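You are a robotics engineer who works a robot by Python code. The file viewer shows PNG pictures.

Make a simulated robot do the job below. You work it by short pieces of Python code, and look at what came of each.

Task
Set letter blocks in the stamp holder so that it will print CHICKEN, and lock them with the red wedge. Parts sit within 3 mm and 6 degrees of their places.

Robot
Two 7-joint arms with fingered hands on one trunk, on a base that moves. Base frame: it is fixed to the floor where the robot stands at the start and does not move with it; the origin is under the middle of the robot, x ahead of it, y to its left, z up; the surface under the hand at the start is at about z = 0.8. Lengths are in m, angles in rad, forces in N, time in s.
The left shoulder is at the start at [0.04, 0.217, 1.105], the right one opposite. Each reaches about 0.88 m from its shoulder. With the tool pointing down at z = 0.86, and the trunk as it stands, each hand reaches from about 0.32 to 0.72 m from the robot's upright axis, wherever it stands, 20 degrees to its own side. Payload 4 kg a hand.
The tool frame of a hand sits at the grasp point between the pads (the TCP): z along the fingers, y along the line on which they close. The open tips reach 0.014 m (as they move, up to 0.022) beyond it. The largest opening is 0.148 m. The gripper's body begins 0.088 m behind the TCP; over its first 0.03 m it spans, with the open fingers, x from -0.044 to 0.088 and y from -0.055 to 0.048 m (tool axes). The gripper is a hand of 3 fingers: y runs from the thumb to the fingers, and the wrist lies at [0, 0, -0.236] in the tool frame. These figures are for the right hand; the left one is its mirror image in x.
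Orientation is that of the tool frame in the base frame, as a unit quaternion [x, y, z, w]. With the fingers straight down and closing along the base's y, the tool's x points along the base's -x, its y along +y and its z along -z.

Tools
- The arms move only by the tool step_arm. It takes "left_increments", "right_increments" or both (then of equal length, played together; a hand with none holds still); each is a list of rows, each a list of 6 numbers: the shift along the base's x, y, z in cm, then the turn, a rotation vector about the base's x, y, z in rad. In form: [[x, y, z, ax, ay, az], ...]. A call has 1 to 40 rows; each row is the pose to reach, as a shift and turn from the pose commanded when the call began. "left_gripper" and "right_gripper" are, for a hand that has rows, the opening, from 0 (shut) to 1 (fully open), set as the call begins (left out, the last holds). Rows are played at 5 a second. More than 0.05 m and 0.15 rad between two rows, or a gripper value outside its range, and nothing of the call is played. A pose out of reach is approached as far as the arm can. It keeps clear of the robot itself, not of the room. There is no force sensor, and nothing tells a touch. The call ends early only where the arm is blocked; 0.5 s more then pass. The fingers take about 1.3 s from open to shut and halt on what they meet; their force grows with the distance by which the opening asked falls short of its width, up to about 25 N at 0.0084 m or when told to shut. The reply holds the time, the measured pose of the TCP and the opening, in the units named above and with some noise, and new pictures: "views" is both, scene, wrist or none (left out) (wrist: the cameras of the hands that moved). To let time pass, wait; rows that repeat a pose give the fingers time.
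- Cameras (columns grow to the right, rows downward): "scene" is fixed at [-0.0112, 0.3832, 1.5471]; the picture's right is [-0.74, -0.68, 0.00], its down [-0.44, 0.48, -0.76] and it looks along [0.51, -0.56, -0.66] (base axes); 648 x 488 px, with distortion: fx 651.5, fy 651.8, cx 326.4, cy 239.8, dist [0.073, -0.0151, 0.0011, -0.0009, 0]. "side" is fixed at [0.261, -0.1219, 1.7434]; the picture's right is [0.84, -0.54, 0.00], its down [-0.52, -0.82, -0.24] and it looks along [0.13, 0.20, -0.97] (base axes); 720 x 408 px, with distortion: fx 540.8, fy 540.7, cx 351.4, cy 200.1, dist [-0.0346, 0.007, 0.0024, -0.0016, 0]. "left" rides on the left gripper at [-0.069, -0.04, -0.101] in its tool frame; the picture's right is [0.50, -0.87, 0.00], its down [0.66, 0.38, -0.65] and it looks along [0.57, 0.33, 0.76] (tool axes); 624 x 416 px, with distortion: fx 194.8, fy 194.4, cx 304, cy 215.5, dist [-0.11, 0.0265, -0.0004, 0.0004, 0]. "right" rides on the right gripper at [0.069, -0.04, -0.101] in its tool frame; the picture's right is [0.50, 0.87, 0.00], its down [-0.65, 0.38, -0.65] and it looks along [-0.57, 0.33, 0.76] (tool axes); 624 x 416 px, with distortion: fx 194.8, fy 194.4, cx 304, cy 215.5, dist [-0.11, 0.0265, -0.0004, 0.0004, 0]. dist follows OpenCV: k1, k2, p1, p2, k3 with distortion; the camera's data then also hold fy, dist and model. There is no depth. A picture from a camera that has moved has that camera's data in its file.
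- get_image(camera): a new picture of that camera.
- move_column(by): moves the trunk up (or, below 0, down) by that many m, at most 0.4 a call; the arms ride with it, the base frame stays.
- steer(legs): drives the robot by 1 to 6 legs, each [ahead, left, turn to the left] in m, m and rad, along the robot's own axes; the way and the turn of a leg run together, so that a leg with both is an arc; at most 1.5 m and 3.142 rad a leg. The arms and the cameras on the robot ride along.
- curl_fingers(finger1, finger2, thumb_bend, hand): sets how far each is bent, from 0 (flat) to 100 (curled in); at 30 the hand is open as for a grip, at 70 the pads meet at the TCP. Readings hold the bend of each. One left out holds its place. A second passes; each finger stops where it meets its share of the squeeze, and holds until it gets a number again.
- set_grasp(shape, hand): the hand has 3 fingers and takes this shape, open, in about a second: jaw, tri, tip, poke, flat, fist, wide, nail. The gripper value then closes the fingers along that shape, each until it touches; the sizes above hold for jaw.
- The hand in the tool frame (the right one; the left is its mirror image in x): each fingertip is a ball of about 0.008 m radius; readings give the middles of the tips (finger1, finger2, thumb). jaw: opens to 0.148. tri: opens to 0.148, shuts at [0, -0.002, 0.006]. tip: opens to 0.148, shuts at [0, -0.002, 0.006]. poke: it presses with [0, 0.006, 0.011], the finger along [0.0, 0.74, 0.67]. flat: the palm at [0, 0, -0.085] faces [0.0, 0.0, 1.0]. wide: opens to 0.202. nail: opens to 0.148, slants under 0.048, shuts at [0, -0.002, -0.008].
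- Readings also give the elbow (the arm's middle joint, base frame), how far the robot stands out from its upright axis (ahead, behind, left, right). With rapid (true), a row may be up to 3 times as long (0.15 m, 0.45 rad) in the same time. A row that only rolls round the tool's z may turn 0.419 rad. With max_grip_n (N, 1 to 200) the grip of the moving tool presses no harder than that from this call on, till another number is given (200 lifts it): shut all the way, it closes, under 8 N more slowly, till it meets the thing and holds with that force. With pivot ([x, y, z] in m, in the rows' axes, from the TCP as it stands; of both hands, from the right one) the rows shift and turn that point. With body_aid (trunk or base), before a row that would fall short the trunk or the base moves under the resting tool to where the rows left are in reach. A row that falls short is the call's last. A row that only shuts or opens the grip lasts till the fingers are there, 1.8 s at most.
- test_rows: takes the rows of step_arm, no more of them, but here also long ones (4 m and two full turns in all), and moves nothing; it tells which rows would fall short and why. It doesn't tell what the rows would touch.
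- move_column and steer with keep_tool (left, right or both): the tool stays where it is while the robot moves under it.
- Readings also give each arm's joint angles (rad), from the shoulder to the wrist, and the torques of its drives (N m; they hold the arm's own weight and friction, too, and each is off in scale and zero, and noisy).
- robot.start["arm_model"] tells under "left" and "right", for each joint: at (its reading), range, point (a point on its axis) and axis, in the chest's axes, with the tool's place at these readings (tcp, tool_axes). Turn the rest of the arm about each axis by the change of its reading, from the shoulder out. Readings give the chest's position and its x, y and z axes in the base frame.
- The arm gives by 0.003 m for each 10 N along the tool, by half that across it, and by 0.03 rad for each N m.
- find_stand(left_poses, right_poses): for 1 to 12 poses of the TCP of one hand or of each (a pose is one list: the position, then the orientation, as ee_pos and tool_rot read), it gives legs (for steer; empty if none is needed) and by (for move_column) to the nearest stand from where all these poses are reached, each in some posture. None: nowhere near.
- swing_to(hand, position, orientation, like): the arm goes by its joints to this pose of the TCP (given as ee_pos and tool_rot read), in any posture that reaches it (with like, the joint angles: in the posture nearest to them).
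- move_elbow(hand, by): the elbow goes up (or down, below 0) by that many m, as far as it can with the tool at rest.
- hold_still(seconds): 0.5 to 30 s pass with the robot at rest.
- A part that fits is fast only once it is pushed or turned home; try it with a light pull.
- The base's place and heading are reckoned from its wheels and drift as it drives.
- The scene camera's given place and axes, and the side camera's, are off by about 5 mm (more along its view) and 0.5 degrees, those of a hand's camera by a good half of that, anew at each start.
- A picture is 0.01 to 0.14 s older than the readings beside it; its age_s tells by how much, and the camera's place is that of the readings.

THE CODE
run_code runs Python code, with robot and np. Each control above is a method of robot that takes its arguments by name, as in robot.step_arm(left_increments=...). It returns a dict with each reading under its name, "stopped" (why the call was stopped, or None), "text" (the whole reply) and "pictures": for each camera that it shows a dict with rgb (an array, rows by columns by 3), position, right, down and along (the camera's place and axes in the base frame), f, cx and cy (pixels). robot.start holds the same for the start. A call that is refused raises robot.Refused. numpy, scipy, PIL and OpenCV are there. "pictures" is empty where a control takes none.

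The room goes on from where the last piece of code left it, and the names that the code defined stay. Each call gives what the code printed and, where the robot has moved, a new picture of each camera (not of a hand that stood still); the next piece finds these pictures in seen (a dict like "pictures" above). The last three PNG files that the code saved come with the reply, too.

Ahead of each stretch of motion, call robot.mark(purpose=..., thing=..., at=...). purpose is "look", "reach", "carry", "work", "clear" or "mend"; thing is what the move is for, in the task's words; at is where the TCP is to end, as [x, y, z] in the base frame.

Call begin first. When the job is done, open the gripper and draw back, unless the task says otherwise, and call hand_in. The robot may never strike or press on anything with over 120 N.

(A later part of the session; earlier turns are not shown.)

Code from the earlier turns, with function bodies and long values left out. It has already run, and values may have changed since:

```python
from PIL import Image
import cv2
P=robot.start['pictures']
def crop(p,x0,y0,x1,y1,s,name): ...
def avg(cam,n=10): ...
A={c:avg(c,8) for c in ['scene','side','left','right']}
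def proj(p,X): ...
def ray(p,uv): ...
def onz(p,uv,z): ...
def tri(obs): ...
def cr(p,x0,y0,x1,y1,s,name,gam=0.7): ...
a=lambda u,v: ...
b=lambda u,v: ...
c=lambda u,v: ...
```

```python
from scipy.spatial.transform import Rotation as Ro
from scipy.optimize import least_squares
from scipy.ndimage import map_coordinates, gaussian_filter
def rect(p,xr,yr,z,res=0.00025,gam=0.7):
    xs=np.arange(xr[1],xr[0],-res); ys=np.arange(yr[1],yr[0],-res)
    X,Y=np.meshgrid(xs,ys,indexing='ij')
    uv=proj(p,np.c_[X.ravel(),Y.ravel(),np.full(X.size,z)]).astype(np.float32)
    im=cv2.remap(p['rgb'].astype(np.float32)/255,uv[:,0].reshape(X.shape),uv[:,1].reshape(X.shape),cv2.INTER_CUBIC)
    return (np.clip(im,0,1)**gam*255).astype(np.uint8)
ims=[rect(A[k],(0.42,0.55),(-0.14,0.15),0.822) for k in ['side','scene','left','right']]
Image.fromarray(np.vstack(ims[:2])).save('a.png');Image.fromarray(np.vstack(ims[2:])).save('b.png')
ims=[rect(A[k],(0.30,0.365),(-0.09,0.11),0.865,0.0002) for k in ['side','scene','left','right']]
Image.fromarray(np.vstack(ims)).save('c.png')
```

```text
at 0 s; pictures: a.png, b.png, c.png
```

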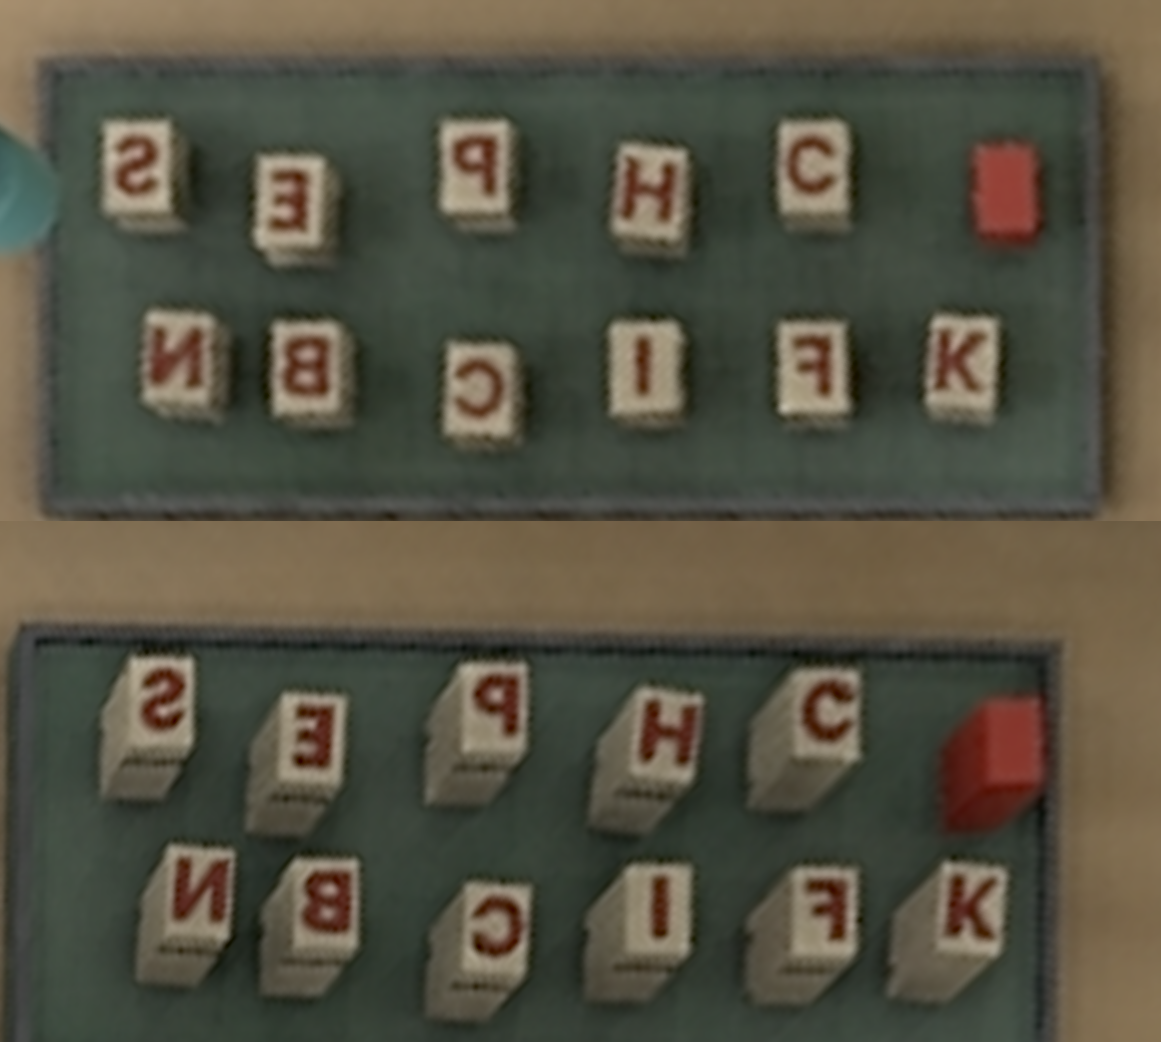

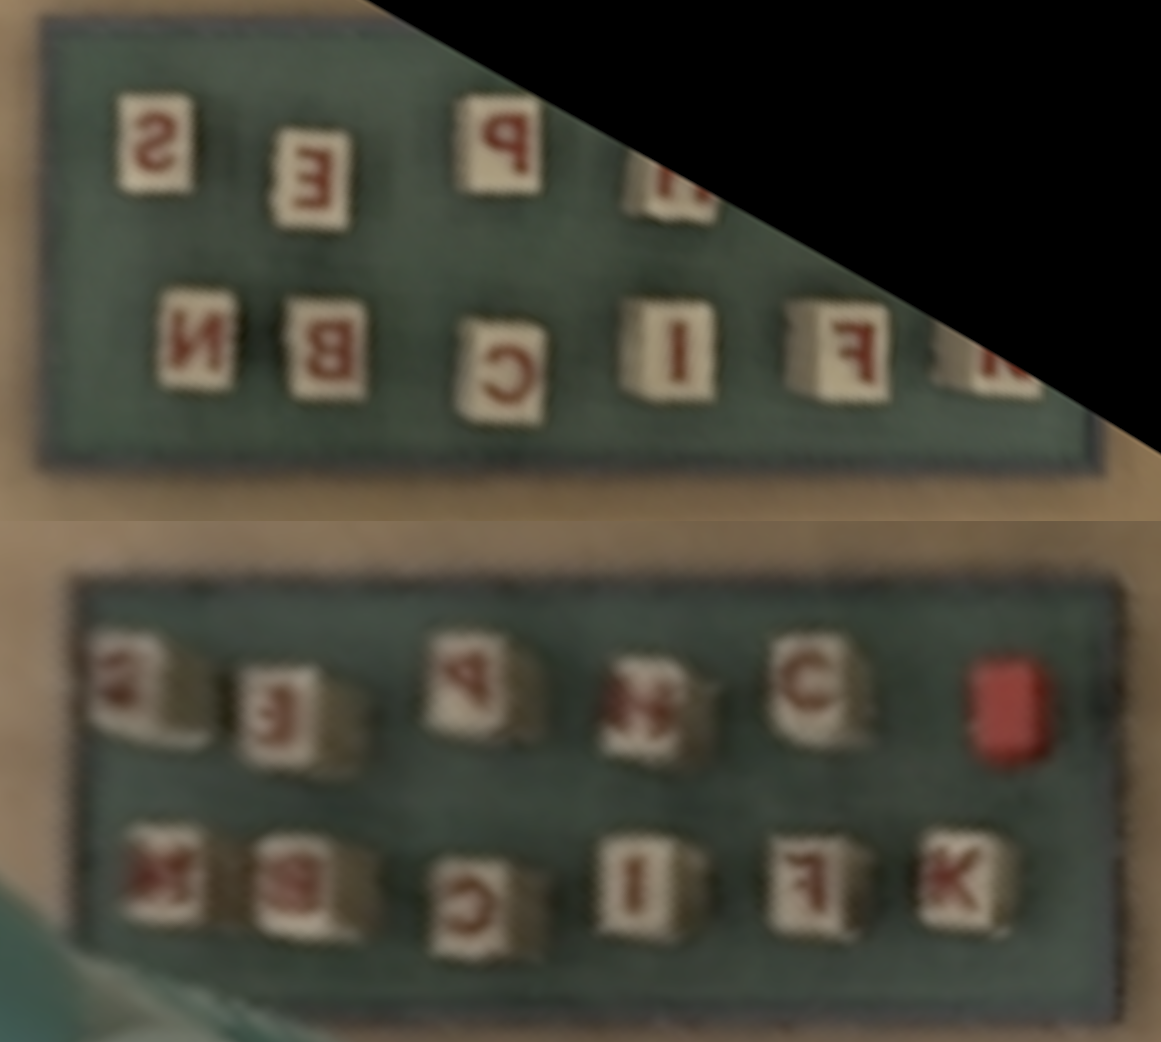

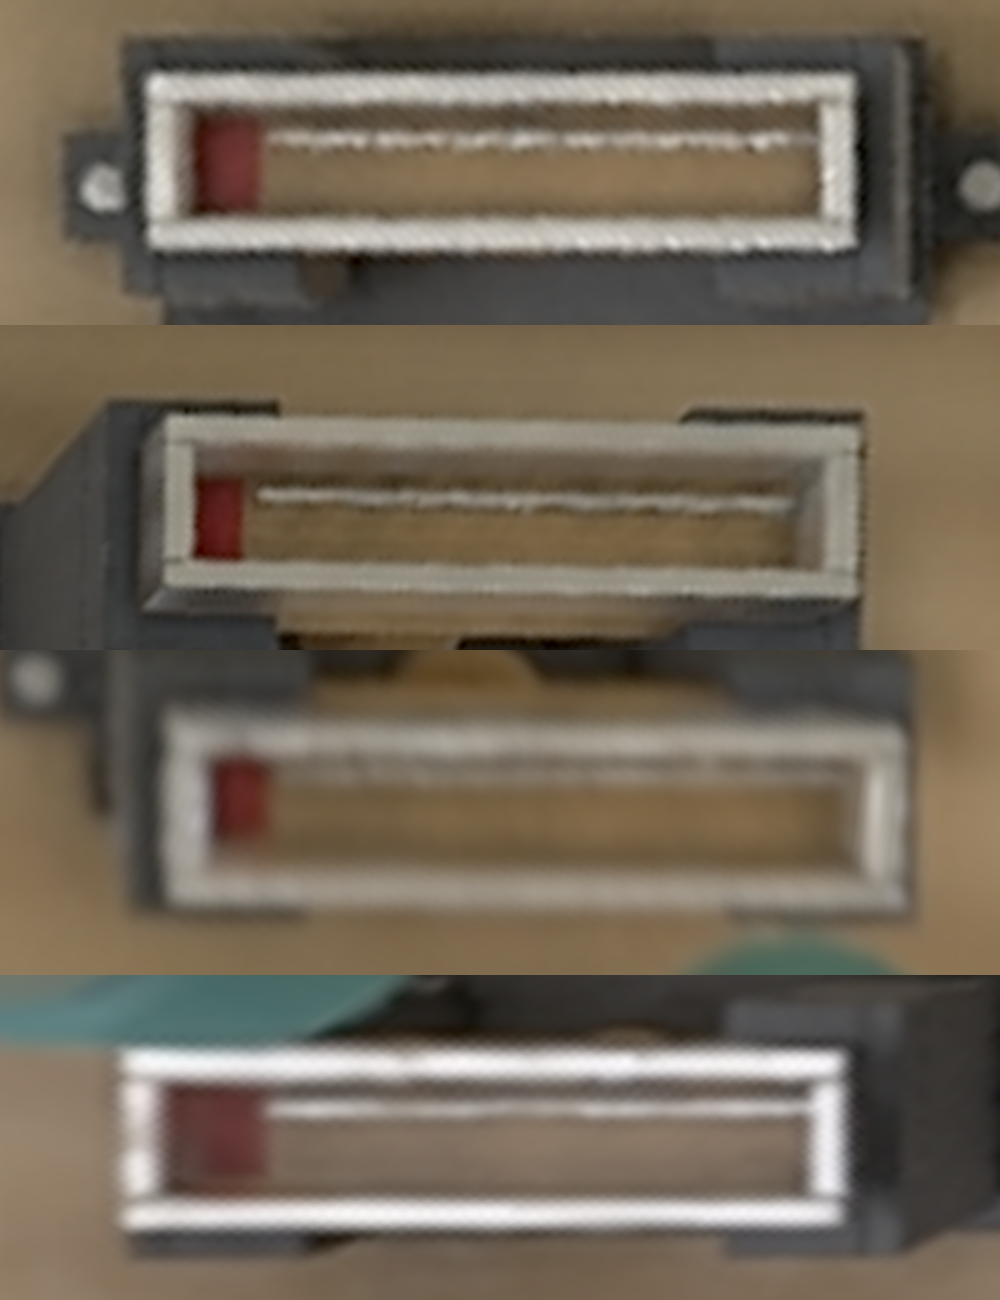

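```python
L={'side':dict(S=(137,167),E=(289,199),P=(475,166),H=(647,191),C2=(812,166),W=(1006,187),N=(175,357),B=(305,366),C1=(478,388),I=(643,366),F=(813,366),K=(960,361)),
'scene':dict(S=(163,701),E=(313,737),P=(496,705),H=(667,733),C2=(828,711),W=(1014,740),N=(200,890),B=(326,902),C1=(497,927),I=(660,907),F=(826,910),K=(972,907)),
'left':dict(S=(156,143),E=(314,178),P=(506,143),N=(196,340),B=(331,350),C1=(510,373),I=(680,352),F=(854,352)),
'right':dict(S=(122,678),E=(275,715),P=(464,678),H=(637,706),C2=(806,682),W=(1004,712),N=(162,874),B=(290,884),C1=(463,908),I=(635,885),F=(806,884),K=(955,880))}
Hc={'side':[(147,74),(856,75),(857,248),(147,248)],'scene':[(165,414),(859,425),(857,597),(163,587)],'left':[(167,720),(905,725),(905,908),(167,903)],'right':[(125,1050),(845,1053),(842,1226),(123,1228)]}
obs=[]
for i,k in enumerate(['side','scene','left','right']):
    for n,(u,v) in L[k].items():
        v-=521*(i%2); obs.append((k,n,proj(A[k],[0.55-v*.00025,0.15-u*.00025,0.822])[0]))
    for j,(u,v) in enumerate(Hc[k]):
        v-=325*i; obs.append((k,'h%d'%j,proj(A[k],[0.365-v*.0002,0.11-u*.0002,0.865])[0]))
names=sorted(set(o[1] for o in obs)); cams=['side','scene','left','right']
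def adj(p,d):
    q=dict(p); R=np.c_[p['right'],p['down'],p['along']]
    U,_,Vt=np.linalg.svd(R);R=U@Vt
    q['position']=p['position']+R@d[:3]; R=R@Ro.from_rotvec(d[3:6]).as_matrix()
    q['right'],q['down'],q['along']=R.T; return q
X0={n:tri([(A[k],uv) for k,m,uv in obs if m==n])[0] for n in names}
def res(x):
    C={k:adj(A[k],x[6*i:6*i+6]) for i,k in enumerate(cams)}
    X=dict(zip(names,x[24:].reshape(-1,3)))
    r=[(proj(C[k],X[n])[0]-uv)/0.3 for k,n,uv in obs]
    for i,k in enumerate(cams):
        s=1 if i<2 else .55
        r.append(x[6*i:6*i+6]/(s*np.array([.003,.003,.006,.006,.006,.006])))
    z=np.array([X[n][2] for n in names if n[0]!='h' and n!='W']); r.append((z-z.mean())/.0002)
    z=np.array([X[n][2] for n in names if n[0]=='h']); r.append((z-z.mean())/.0002)
    return np.concatenate(r)
s=least_squares(res,np.r_[np.zeros(24),np.concatenate([X0[n] for n in names])],x_scale=.001)
np.set_printoptions(precision=4,suppress=True,linewidth=160)
print(s.cost,s.x[:24].reshape(4,6)); D0={k:s.x[6*i:6*i+6].copy() for i,k in enumerate(cams)}
X1=dict(zip(names,s.x[24:].reshape(-1,3)))
for n in names: print(n,X1[n])
st=robot.start
def rows_to(hand,pts):
    p0=np.array(st[hand+'_ee_pos']); return [[*((np.array(p[:3])-p0)*100),0,0,p[3]] for p in pts]
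h=np.pi/2
for hand in ['left','right']:
  for y0 in [h,-h]:
    s_=-.0155*np.sign(y0); y1=-y0 if hand=='left' else (y0+np.pi)
    pts=[(.453+s_,.026,.88,y0),(.453+s_,.026,.825,y0),(.453+s_,.026,.90,y0),(.331+s_,-.05,.90,y0),(.331+s_,-.05,.868,y0),(.331+s_,.065,.868,y0),(.505+s_,.08,.825,y0),(.505+s_,-.1,.825,y0),(.505-s_,-.05,.88,y1),(.505-s_,-.05,.825,y1),(.455-s_,-.09,.825,y1)]
    try:
        r=robot.test_rows(**{hand+'_increments':rows_to(hand,pts)}); print(hand,y0,r['text'])
    except Exception as e: print(hand,y0,e)
```

```text
18.88207526685794 [[ 0.0001 -0.0011 -0.0014  0.0001  0.0028  0.0048]
 [-0.0032 -0.0028 -0.0081  0.0083 -0.0029 -0.0067]
 [ 0.0017 -0.0007  0.0075 -0.0009  0.     -0.001 ]
 [ 0.      0.0009 -0.0006 -0.0021 -0.0008 -0.0012]]
B [0.4592 0.0705 0.8329]
C1 [0.4535 0.0277 0.8329]
C2 [ 0.5084 -0.0552  0.8329]
E [0.5004 0.0743 0.8329]
F [ 0.4588 -0.0551  0.8328]
H [ 0.5023 -0.0144  0.8329]
I [ 0.4588 -0.0133  0.8329]
K [ 0.4598 -0.0917  0.8329]
N [0.4616 0.1025 0.8329]
P [0.5089 0.0283 0.8329]
S [0.5089 0.112  0.8329]
W [ 0.5026 -0.1031  0.8315]
h0 [0.3521 0.0784 0.8738]
h1 [ 0.3515 -0.0623  0.8738]
h2 [ 0.3171 -0.062   0.8738]
h3 [0.3174 0.0786 0.8738]
left 1.5707963267948966 every row is in reach
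left fingertips at the last pose, as now bent (base frame): [[0.51, -0.161, 0.821], [0.51, -0.019, 0.821], [0.387, -0.09, 0.821]]
left -1.5707963267948966 every row is in reach
left fingertips at the last pose, as now bent (base frame): [[0.397, -0.019, 0.821], [0.397, -0.161, 0.821], [0.52, -0.09, 0.821]]
right 1.5707963267948966 right hand would fall short: row 1, 2, 3, 7, 8, 9, 10, 11 (row 1: the arm would meet the other arm; short by 0.027 m and 0.122 rad; another posture of the arm reaches the last pose; with body_aid the robot looks for a place from which the rows are in reach)
right fingertips at the last pose, as now bent (base frame): [[0.509, -0.02, 0.82], [0.509, -0.162, 0.82], [0.386, -0.091, 0.82]]
right -1.5707963267948966 right hand would fall short: row 1, 2, 3, 4, 5, 6, 7, 8, 9 (row 1: joint 5, 7 at its end (1 is at the shoulder); short by 0.081 m and 0.367 rad; another posture of the arm reaches the last pose; with body_aid the robot looks for a place from which the rows are in reach)
right fingertips at the last pose, as now bent (base frame): [[0.396, -0.162, 0.82], [0.396, -0.02, 0.82], [0.519, -0.091, 0.82]]
at 0 s; pictures: scene, side
```

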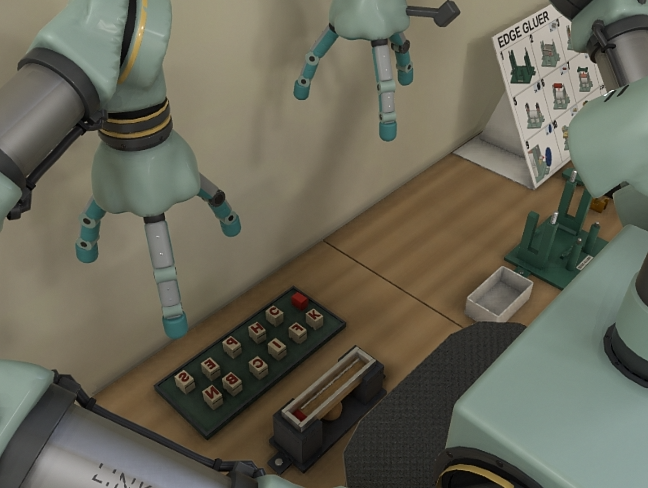

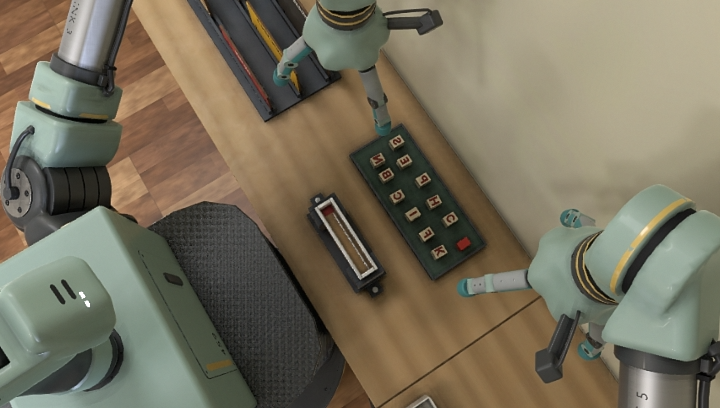

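```python
R0=Ro.from_quat([0,1,0,0])
cmd={'p':np.array(robot.start['left_ee_pos']),'R':R0}
def look(n=6,cam='left'):
    rs=[robot.get_image(camera=cam) for i in range(n)]
    ps=[r['pictures'][cam] for r in rs]
    p=dict(ps[-1]); p['img']=np.mean([q['rgb'].astype(np.float32) for q in ps],0); p['rgb']=p['img'].round().astype(np.uint8)
    for k in ['position','right','down','along']: p[k]=np.mean([q[k] for q in ps],0)
    p['cam']=cam
    if 'left_ee_pos' in rs[0]:
        p['tp']=np.mean([r['left_ee_pos'] for r in rs],0); p['tR']=Ro.from_quat([r['left_tool_rot'] for r in rs]).mean()
        p['tips']=np.mean([r['left_fingertips'] for r in rs],0); p['bend']=np.mean([r['left_bend'] for r in rs],0)
        p['sd']=(np.std([r['left_ee_pos'] for r in rs],0),np.std([r['left_tool_rot'] for r in rs],0),np.std([r['left_fingertips'] for r in rs],0).mean(),np.std([q['position'] for q in ps],0))
    return p
def play(poses,**kw):
    rows=[[*((p-cmd['p'])*100),*((R*cmd['R'].inv()).as_rotvec())] for p,R in poses]
    r=robot.step_arm(left_increments=[[float(v) for v in row] for row in rows],**kw)
    cmd['p'],cmd['R']=np.array(poses[-1][0]),poses[-1][1]
    if r['stopped']: print('STOPPED',r['stopped'],r['text'])
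    return r
def ease(n):
    t=np.arange(1,n+1)/n; a=0.25
    return np.where(t<a,t*t/(2*a),np.where(t>1-a,1-a-(1-t)**2/(2*a),t-a/2))/(1-a)
V0=look(8); print(V0.get('sd'),V0.get('tp'),V0.get('tips'))
tgt=np.array([0.436,0.028,0.915])
robot.mark(purpose='reach',thing='letter block C',at=[0.436,0.028,0.835])
p0=cmd['p'].copy()
poses=[(p0+(tgt-p0)*s,Ro.from_rotvec([0,0,s*np.pi/2])*R0) for s in ease(15)]
r=play(poses,left_gripper=0.4,max_grip_n=10)
print(r['text'])
```

```text
None None None
time_s: 4.2
left_ee_pos: [0.4346, 0.0268, 0.9171]
left_tool_rot: [0.707, -0.707, 0.001, 0.001]
left_grip_width: 0.0587
left_shape: jaw
left_bend: [54.0, 54.0, 54.0]
left_fingertips: [[-0.0325, 0.0179, 0.0061], [0.0321, 0.0194, 0.0064], [-0.0006, -0.038, 0.0057]]
left_joint angles: [1.571, 0.318, -1.396, 1.873, -2.274, 2.155, 0.81]
left_joint torques: [17.58, 1.18, 7.06, -1.13, -0.1, 0.28, 0.07]
left_elbow: [0.3944, 0.3014, 1.107]
right_ee_pos: [0.4639, -0.1921, 1.1524]
right_tool_rot: [0.0, 1.0, 0.001, 0.0]
right_grip_width: 0.1478
right_shape: jaw
right_bend: [30.0, 30.0, 30.0]
right_fingertips: [[0.0708, 0.0412, 0.0063], [-0.0712, 0.0416, 0.0054], [-0.0001, -0.0818, 0.0058]]
right_joint angles: [2.229, 0.599, -1.663, 1.536, -1.915, 2.367, 1.677]
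right_joint torques: [12.86, -1.73, 6.4, -3.09, -0.08, -0.09, -0.07]
right_elbow: [0.2953, -0.3991, 1.2963]
left joints allow a turn about the tool's z of: [4.014, -2.618]
trunk travel left (down, up): [-0.275, 0.231]
robot x, y, heading: [0.0015, 0.0007, -0.002]
stands out: [0.547, 0.276, 0.362, 0.469]
chest position: [0.0054, -0.0016, 1.1035]
chest axes: [[1.0, 0.0, -0.0046], [0.0, 1.0, 0.0006], [0.0046, -0.0006, 1.0]]
at 4 s; pictures: scene, left, side
```

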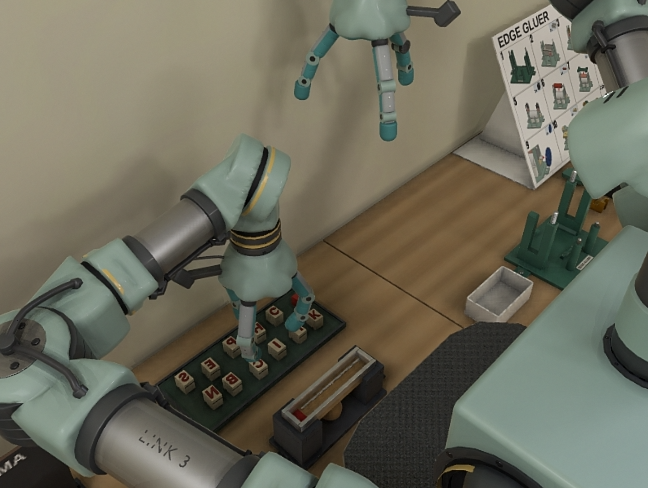

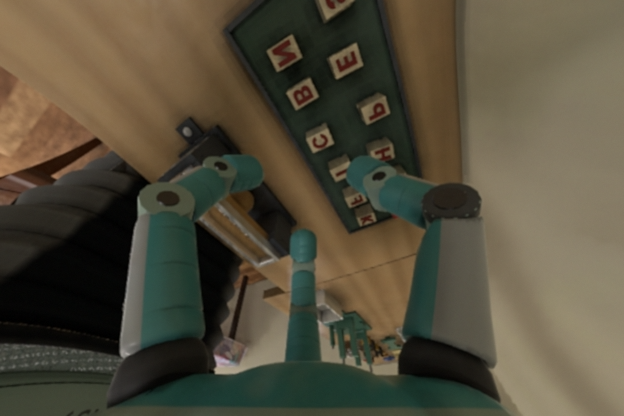

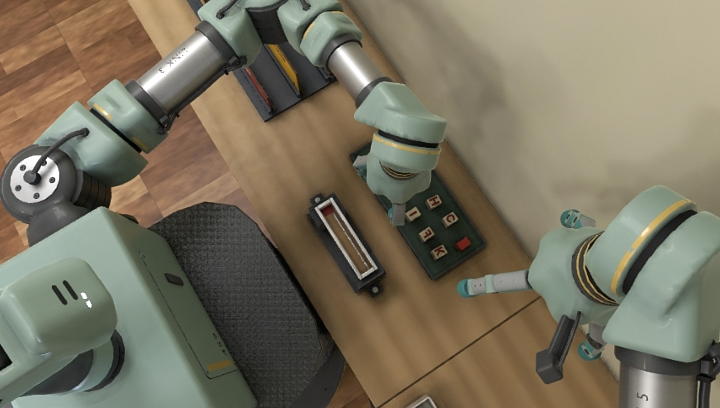

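```python
V1=look(8)
r=robot.curl_fingers(finger1=69.5,finger2=69.5,thumb_bend=53,hand='left')
print({k:r[k] for k in ['left_ee_pos','left_tool_rot','left_grip_width','left_bend','left_fingertips']})
V2=look(8)
g=robot.get_image(camera='left'); print(g.keys(), g['text'])
print(V0['position'],V1['position'],V2['position'])
print(np.array([robot.get_image(camera='left')['pictures']['left']['position'] for i in range(5)]))
S2=look(6,'scene')
cr(V2,130,20,490,300,4,'a.png')
cr(S2,200,240,340,400,7,'b.png')
cr(V1,130,20,490,300,4,'c.png')
```

```text
{'left_ee_pos': [0.436, 0.0272, 0.9175], 'left_tool_rot': [0.707, -0.707, 0.0, 0.0], 'left_grip_width': 0.0412, 'left_bend': [60.0, 60.0, 53.0], 'left_fingertips': [[-0.0218, 0.0119, 0.0095], [0.0215, 0.0122, 0.009], [0.0003, -0.0401, 0.006]]}
dict_keys(['stopped', 'text', 'taken', 'pictures']) taken
[0.497  0.1119 1.2192] [0.4759 0.097  1.0207] [0.4761 0.0957 1.0201]
[[0.4761 0.0957 1.0201]
 [0.4761 0.0957 1.0201]
 [0.4761 0.0957 1.0201]
 [0.4761 0.0957 1.0201]
 [0.4761 0.0957 1.0201]]
at 6 s; pictures: scene, left, side, a.png, b.png, c.png
```

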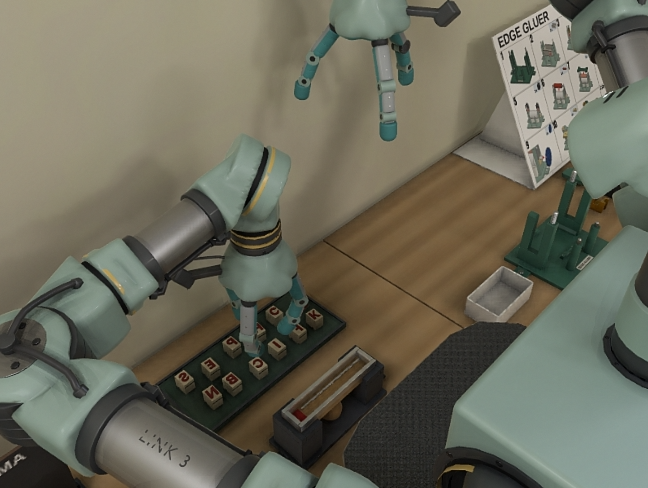

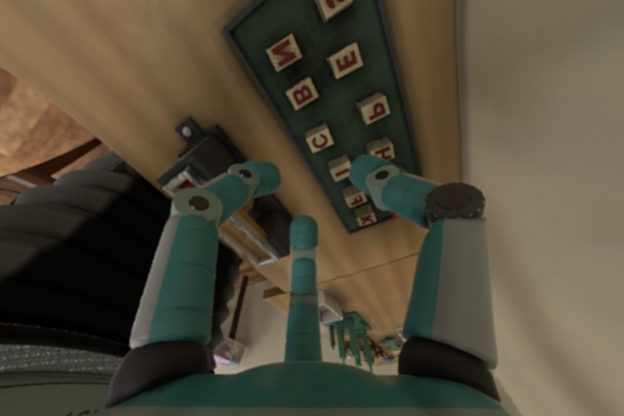

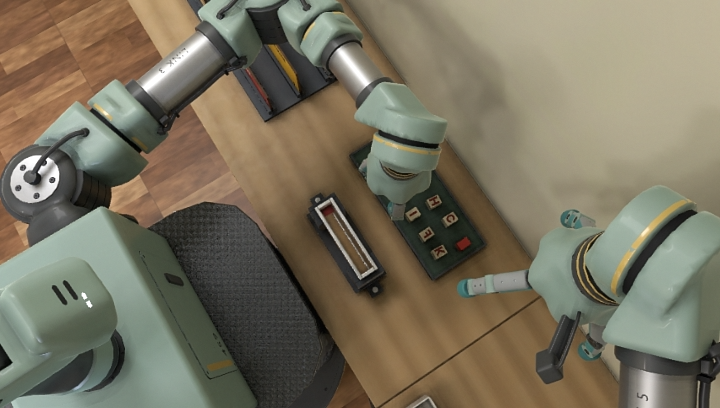

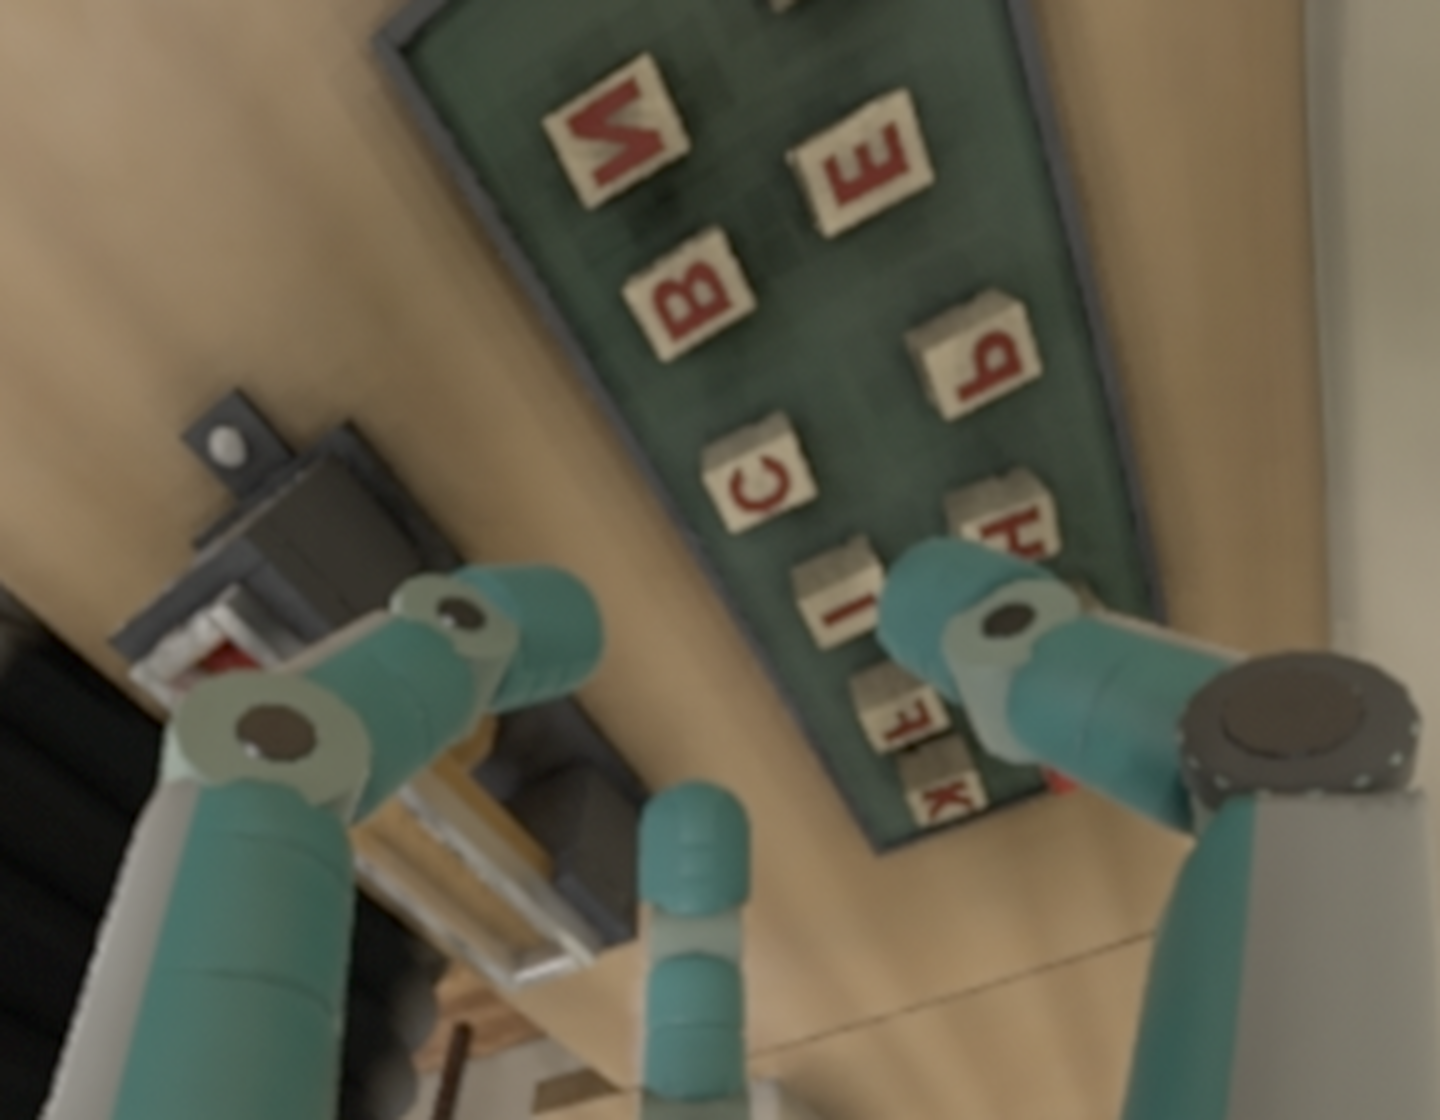

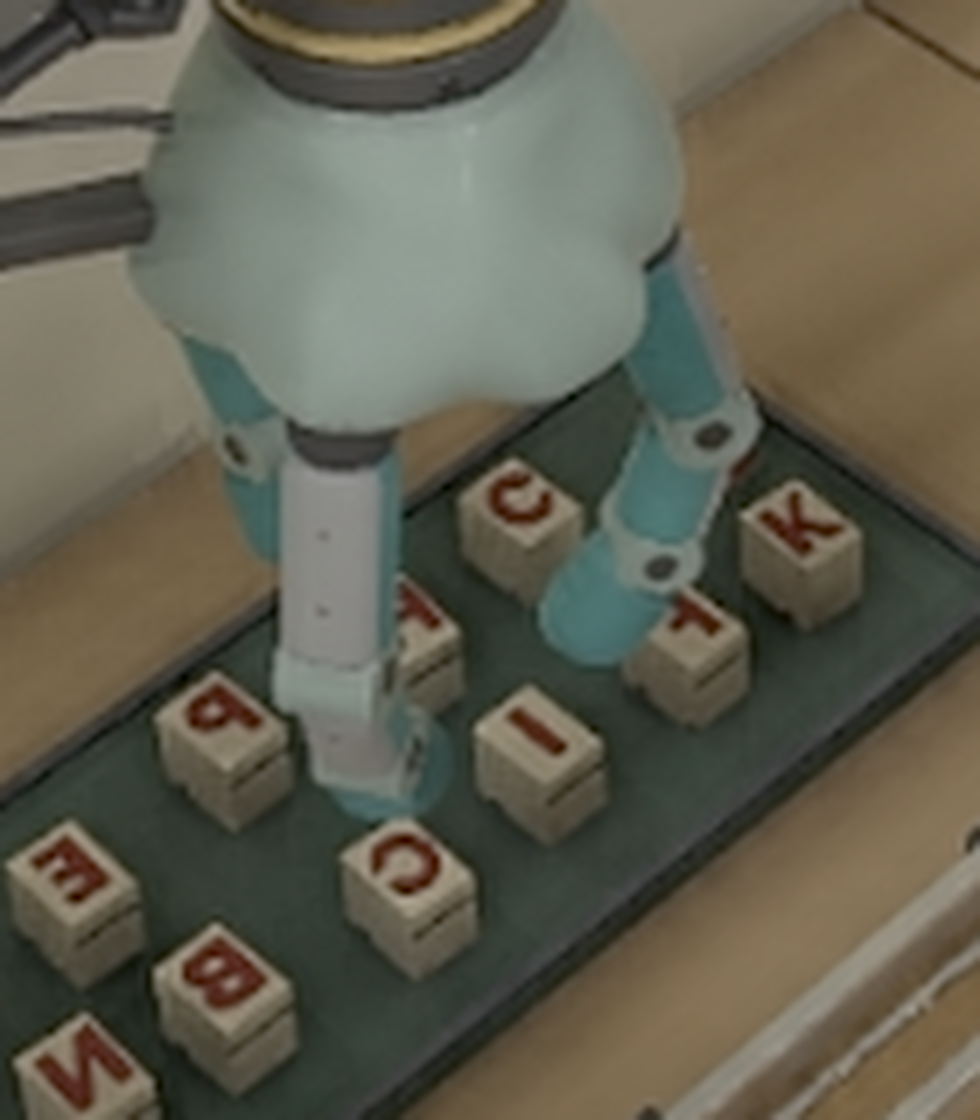

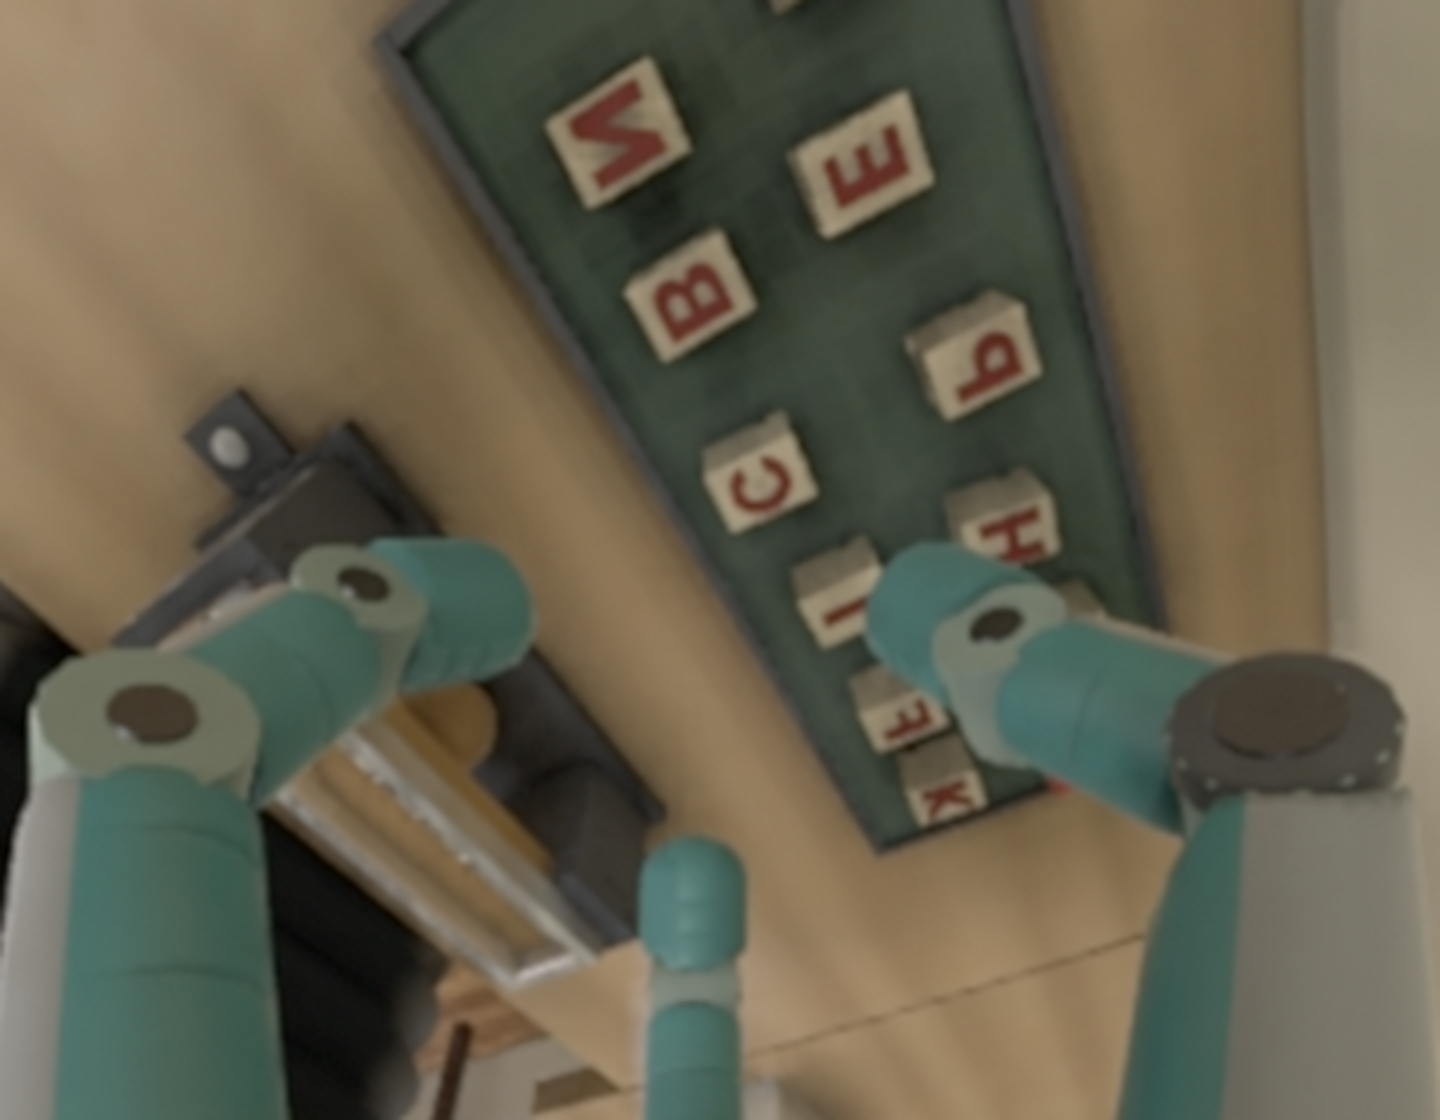

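```python
def rd(r): print({k[5:]:r[k] for k in ['left_ee_pos','left_tool_rot','left_grip_width','left_bend','left_fingertips']},r['time_s'])
print(r['text'][:600])
r=robot.hold_still(seconds=0.5); rd(r)
```

```text
time_s: 5.6
left_ee_pos: [0.436, 0.0272, 0.9175]
left_tool_rot: [0.707, -0.707, 0.0, 0.0]
left_grip_width: 0.0412
left_shape: fingers
left_bend: [60.0, 60.0, 53.0]
left_fingertips: [[-0.0218, 0.0119, 0.0095], [0.0215, 0.0122, 0.009], [0.0003, -0.0401, 0.006]]
left_joint angles: [1.569, 0.316, -1.396, 1.871, -2.274, 2.155, 0.808]
left_joint torques: [18.0, 1.48, 6.38, -1.23, -0.07, 0.19, 0.11]
left_elbow: [0.3957, 0.3019, 1.1081]
right_ee_pos: [0.4639, -0.1922, 1.1523]
right_tool_rot: [0.0, 1.0, 0.001, 0.0]
right_grip_width: 0.1478
right_shape: jaw
right_bend: [30.0, 30.0, 30.0]
right_fingertip
{'ee_pos': [0.436, 0.0273, 0.9176], 'tool_rot': [0.707, -0.707, 0.0, 0.0], 'grip_width': 0.0344, 'bend': [65.0, 65.0, 53.0], 'fingertips': [[-0.014, 0.0074, 0.0072], [0.0137, 0.0078, 0.0064], [0.0003, -0.0401, 0.006]]} 6.1
at 6 s; pictures: scene, left, side
```

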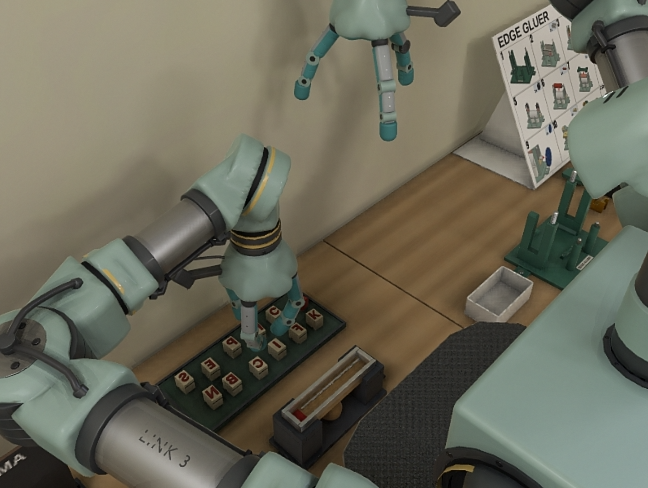

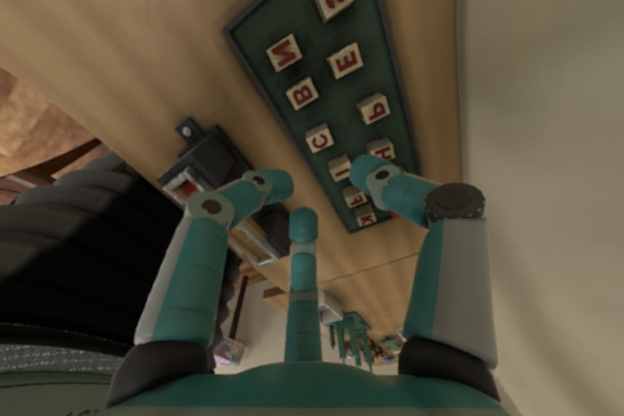

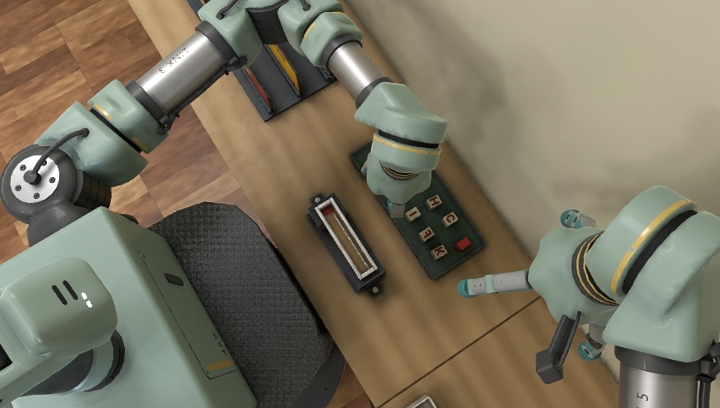

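```python
V3=look(8)
def tipsr(rr,z=0.006): return np.array([[-.866*rr[0],.5*rr[0],z],[.866*rr[1],.5*rr[1],z],[0,-rr[2],z]])
V0['tips']=tipsr([.0822]*3); V1['tips']=tipsr([.0376]*3); V3['tips']=np.array(r['left_fingertips'])
# nominal mount from the start reading
Rc=lambda p:np.c_[p['right'],p['down'],p['along']]
Rt0=Ro.from_quat(robot.start['left_tool_rot'])
print(Rt0.inv().as_matrix()@Rc(V0), Rt0.inv().apply(V0['position']-np.array(robot.start['left_ee_pos'])))
Rt3=Ro.from_quat(r['left_tool_rot'])
print(Rt3.inv().as_matrix()@Rc(V3), Rt3.inv().apply(V3['position']-np.array(r['left_ee_pos'])))
al=np.array([.866*.6543,.5*.6543,.7562]);al/=np.linalg.norm(al); rt=np.array([.5,-.8660254,0]); dn=np.cross(al,rt)
MN=dict(V0); MN.update(position=np.array([-.0693,-.04,-.101]),right=rt,down=dn,along=al)
def circ(p,c,rad,n=60):
    d=c-p['position'];D=np.linalg.norm(d);d=d/D;a=np.cross(d,[0,0,1.]);a/=np.linalg.norm(a);b=np.cross(d,a)
    t=np.linspace(0,2*np.pi,n,endpoint=False)
    return c-d*rad*rad/D+rad*np.sqrt(1-(rad/D)**2)*(np.cos(t)[:,None]*a+np.sin(t)[:,None]*b)
def show(p,box,s,pts=[],lines=[],gam=0.8):
    x0,y0,x1,y1=[int(v) for v in box]
    im=p['rgb'][y0:y1,x0:x1].astype(np.float32)/255
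    im=cv2.resize(im,None,fx=s,fy=s,interpolation=cv2.INTER_CUBIC); im=(np.clip(im,0,1)**gam*255).astype(np.uint8).copy()
    f=lambda uv:((np.array(uv)-[x0,y0]+.5)*s-.5)
    for uv,col in pts:
        for q in f(uv): cv2.circle(im,(int(round(q[0])),int(round(q[1]))),1,col,-1)
    for uv,col in lines: cv2.polylines(im,[(f(uv)*16).astype(np.int32)],False,col,1,cv2.LINE_AA,4)
    return im
rows=[]
for V in [V0,V1,V3]:
    row=[]
    for c_ in V['tips']:
        u=proj(MN,c_)[0]
        row.append(show(V,(round(u[0])-30,round(u[1])-25,round(u[0])+30,round(u[1])+25),7,pts=[(proj(MN,circ(MN,c_,.008)),(255,0,0))]))
    rows.append(np.hstack(row))
Image.fromarray(np.vstack(rows)).save('a.png')
```

```text
[[ 0.4993  0.6552  0.567 ]
 [-0.8665  0.379   0.3251]
 [-0.0019 -0.6535  0.7569]] [-0.0697 -0.038  -0.1041]
[[ 0.4994  0.654   0.5681]
 [-0.8663  0.3757  0.3291]
 [ 0.0019 -0.6566  0.7542]] [-0.0685 -0.0401 -0.1026]
at 6 s; pictures: a.png
```

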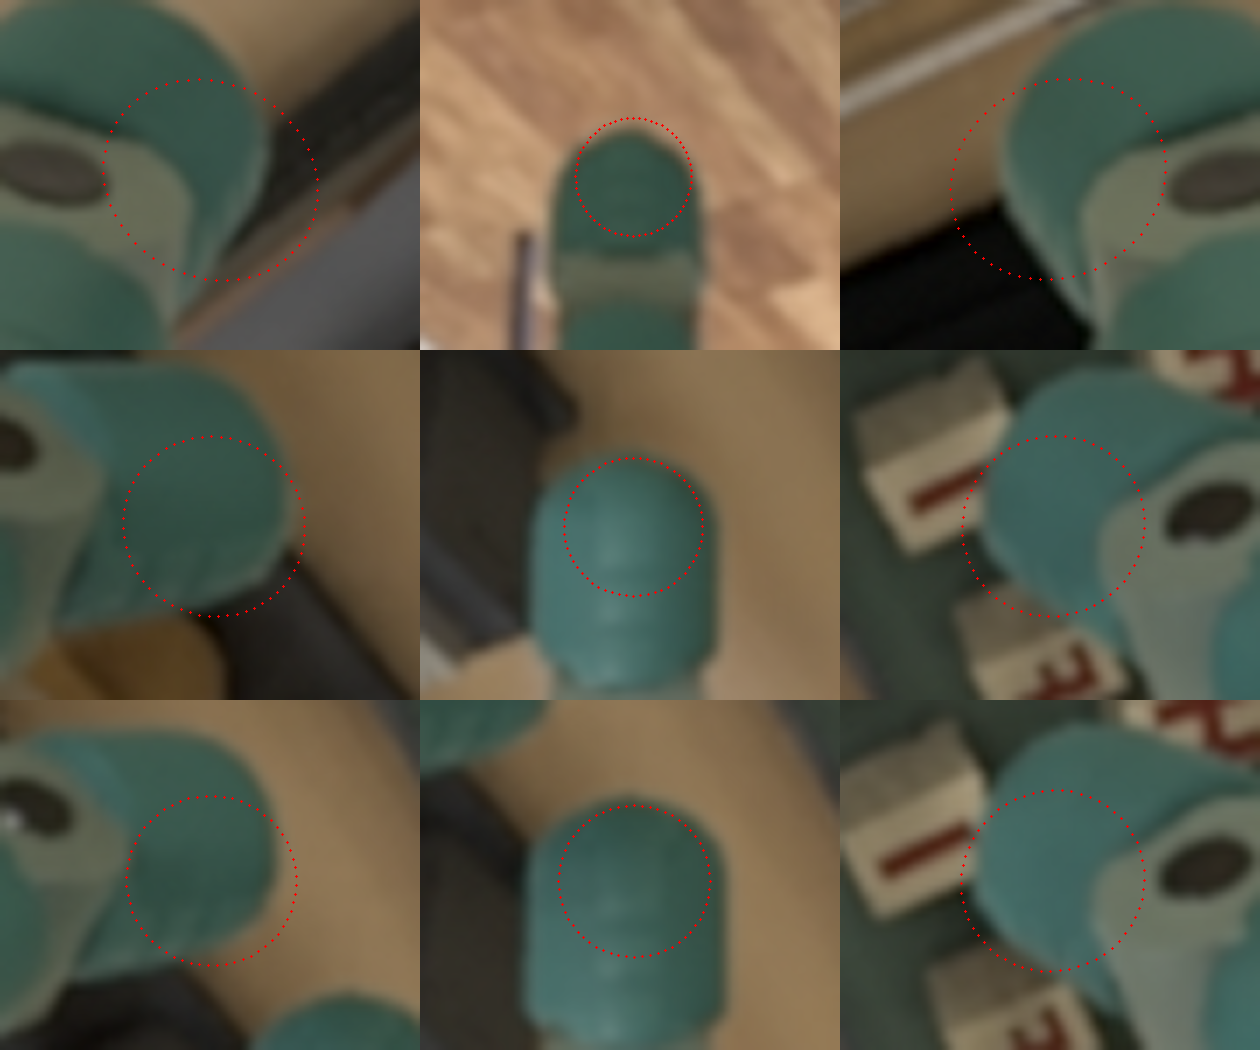

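```python
import itertools
MR=Rc(MN); MP=MN['position'].copy()
def tool_from_cam(p):
    R=Ro.from_matrix(Rc(p)@MR.T); return p['position']-R.apply(MP),R
def camfrom(tp,tR,dm):
    m=adj(MN,dm); q=dict(m); q['position']=tp+tR.apply(m['position'])
    q['right'],q['down'],q['along']=(tR.as_matrix()@Rc(m)).T; return q
for k in A: A[k]['img']=A[k]['rgb'].astype(np.float32)
# box: (centre of top face, rotation, (d,w,h)); local x = depth, y = width, z up
CORN=np.array(list(itertools.product([-.5,.5],[-.5,.5],[-1,0])),float)
EDG=[(i,j) for i in range(8) for j in range(i+1,8) if np.sum(CORN[i]!=CORN[j])==1]
def bpts(b,u): return b[0]+(np.atleast_2d(u)*b[2])@b[1].T
def hits(b,o,X,eps=3e-4):
    ol=(o-b[0])@b[1]; Xl=(X-b[0])@b[1]; lo=np.array([-.5,-.5,-1])*b[2]+eps; hi=np.array([.5,.5,0])*b[2]-eps
    d=Xl-ol; d[np.abs(d)<1e-12]=1e-12; t1=(lo-ol)/d; t2=(hi-ol)/d
    tn=np.minimum(t1,t2).max(1); tf=np.maximum(t1,t2).min(1); return (tn<tf)&(tn<1)&(tf>0)
def bedges(b,C):
    ol=(C['position']-b[0])@b[1]/b[2]; out=[]
    for i,j in EDG:
        ax=[k for k in range(3) if CORN[i,k]==CORN[j,k]]
        vis=[(ol[k]>CORN[i,k]) if CORN[i,k]>=0 else (ol[k]<CORN[i,k]) for k in ax]
        if any(vis): out.append((i,j,not all(vis)))
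    return out
def blines(b,C,col=(0,255,0)):
    return [(proj(C,bpts(b,np.linspace(CORN[i],CORN[j],6))),col) for i,j,s in bedges(b,C)]
def prof(img,uv,n,ts):
    q=uv[:,None,:]+n[:,None,:]*ts[None,:,None]
    return np.stack([map_coordinates(img[...,c],[q[...,1],q[...,0]],order=3,prefilter=False,mode='nearest') for c in range(3)],-1)
from scipy.ndimage import spline_filter
def prep(V):
    if 'sp' not in V: V['sp']=np.stack([spline_filter(V['img'][...,c]) for c in range(3)],-1)
    return V['sp']
def findedge(V,uv,n,rng,sign=-1,ch=(1,0,0),thr=8):
    ts=np.arange(-rng-1.5,rng+1.51,.1); P=prof(prep(V),uv,n,ts); g=P@np.array(ch,float)
    from scipy.ndimage import gaussian_filter1d
    d=gaussian_filter1d(g,3,axis=1,order=1,mode='nearest')*10
    d=d*sign if sign else np.abs(d)
    k=d[:,15:-15].argmax(1)+15; I=np.arange(len(k))
    ok=(k>15)&(k<len(ts)-16)&(d[I,k]>thr)
    y0,y1,y2=d[I,k-1],d[I,k],d[I,k+1]; t=ts[k]+.1*np.clip(.5*(y0-y2)/(y0-2*y1+y2-1e-9),-1,1)
    H_,W_=V['img'].shape[:2]; ok&=(uv[:,0]>4)&(uv[:,0]<W_-5)&(uv[:,1]>4)&(uv[:,1]<H_-5)
    return t,ok,d[I,k],P[I,k-13],P[I,k+13]
def teal(c): return (c[:,1]>c[:,0]*1.25)&(c[:,2]>c[:,0]*1.15)&(c[:,1]>65)
def bsamples(V,C,b,others,rng,step=1.0,red=False,inner=False,mask=None,thr=8):
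    U=[];Q=[];N=[];S=[]
    cen=proj(C,bpts(b,[0,0,-.5]))[0]
    for i,j,sil in bedges(b,C):
        top=CORN[i,2]==0 and CORN[j,2]==0
        if not sil and not(inner and top): continue
        e=proj(C,bpts(b,CORN[[i,j]])); Ln=np.linalg.norm(e[1]-e[0])
        if Ln<4.5: continue
        t=np.linspace(1.8/Ln,1-1.8/Ln,max(2,int((Ln-3.6)/step)))[:,None]; u=CORN[i]+(CORN[j]-CORN[i])*t
        X=bpts(b,u); uv=proj(C,X); tg=proj(C,bpts(b,u+(CORN[j]-CORN[i])*.01))-uv; n=np.c_[tg[:,1],-tg[:,0]]; n/=np.linalg.norm(n,axis=1,keepdims=True)
        c_=cen if sil else proj(C,bpts(b,[0,0,0]))[0]
        if n[0]@(uv[0]-c_)<0: n=-n
        tt,ok,g,ci,co=findedge(V,uv,n,rng,-1,(1,0,0),thr)
        for o in others: ok&=~hits(o,C['position'],X,-6e-4)
        ok&=ci[:,0]>ci[:,1]*0.98; ok&=~teal(co)
        if mask is not None: ok&=mask(X,uv)
        U.append(u[ok]);Q.append((uv+n*tt[:,None])[ok]);N.append(n[ok]);S.append(np.full(ok.sum(),1. if sil else 0.))
    if not U: return np.zeros((0,3)),np.zeros((0,2)),np.zeros((0,2)),np.zeros(0)
    return np.vstack(U),np.vstack(Q),np.vstack(N),np.concatenate(S)
Rz=lambda a:Ro.from_rotvec([0,0,a]).as_matrix()
BN=['S','E','P','H','C2','N','B','C1','I','F','K']
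PAR={'side':D0['side'].copy(),'scene':D0['scene'].copy(),'right':D0['right'].copy(),'mount':D0['left'].copy(),'zt':np.array([.8325]),'dim':np.array([.0225,.0165,.022]),'v0':np.zeros(6),'v1':np.zeros(6),'bias':np.zeros(4)}
for n in BN: PAR[n]=np.array([X1[n][0],X1[n][1],0.])
PAR['H'][2]=-.08
VW={'side':A['side'],'scene':A['scene'],'right':A['right'],'v0':V0,'v1':V3}
V0['tp'],V0['tR']=np.array([0.4272,0.1498,1.1151]),R0*Ro.identity()
V3['tp'],V3['tR']=np.array([0.4357,0.0271,0.9174]),Ro.from_rotvec([0,0,np.pi/2])*R0
def getcam(P,k):
    if k in('side','scene','right'): return adj(VW[k],P[k])
    V=VW[k]; return camfrom(V['tp']+P[k][:3],Ro.from_rotvec(P[k][3:])*V['tR'],P['mount'])
def getbox(P,n): return (np.array([P[n][0],P[n][1],P['zt'][0]]),Rz(P[n][2]),P['dim'])
C=getcam(PAR,'v1')
Image.fromarray(show(V3,(230,0,430,240),5,lines=sum([blines(getbox(PAR,n),C) for n in BN],[]))).save('a.png')
C=getcam(PAR,'scene')
Image.fromarray(show(VW['scene'],(165,280,335,420),7,lines=sum([blines(getbox(PAR,n),C) for n in BN],[]))).save('b.png')
```

```text
at 6 s; pictures: a.png, b.png
```

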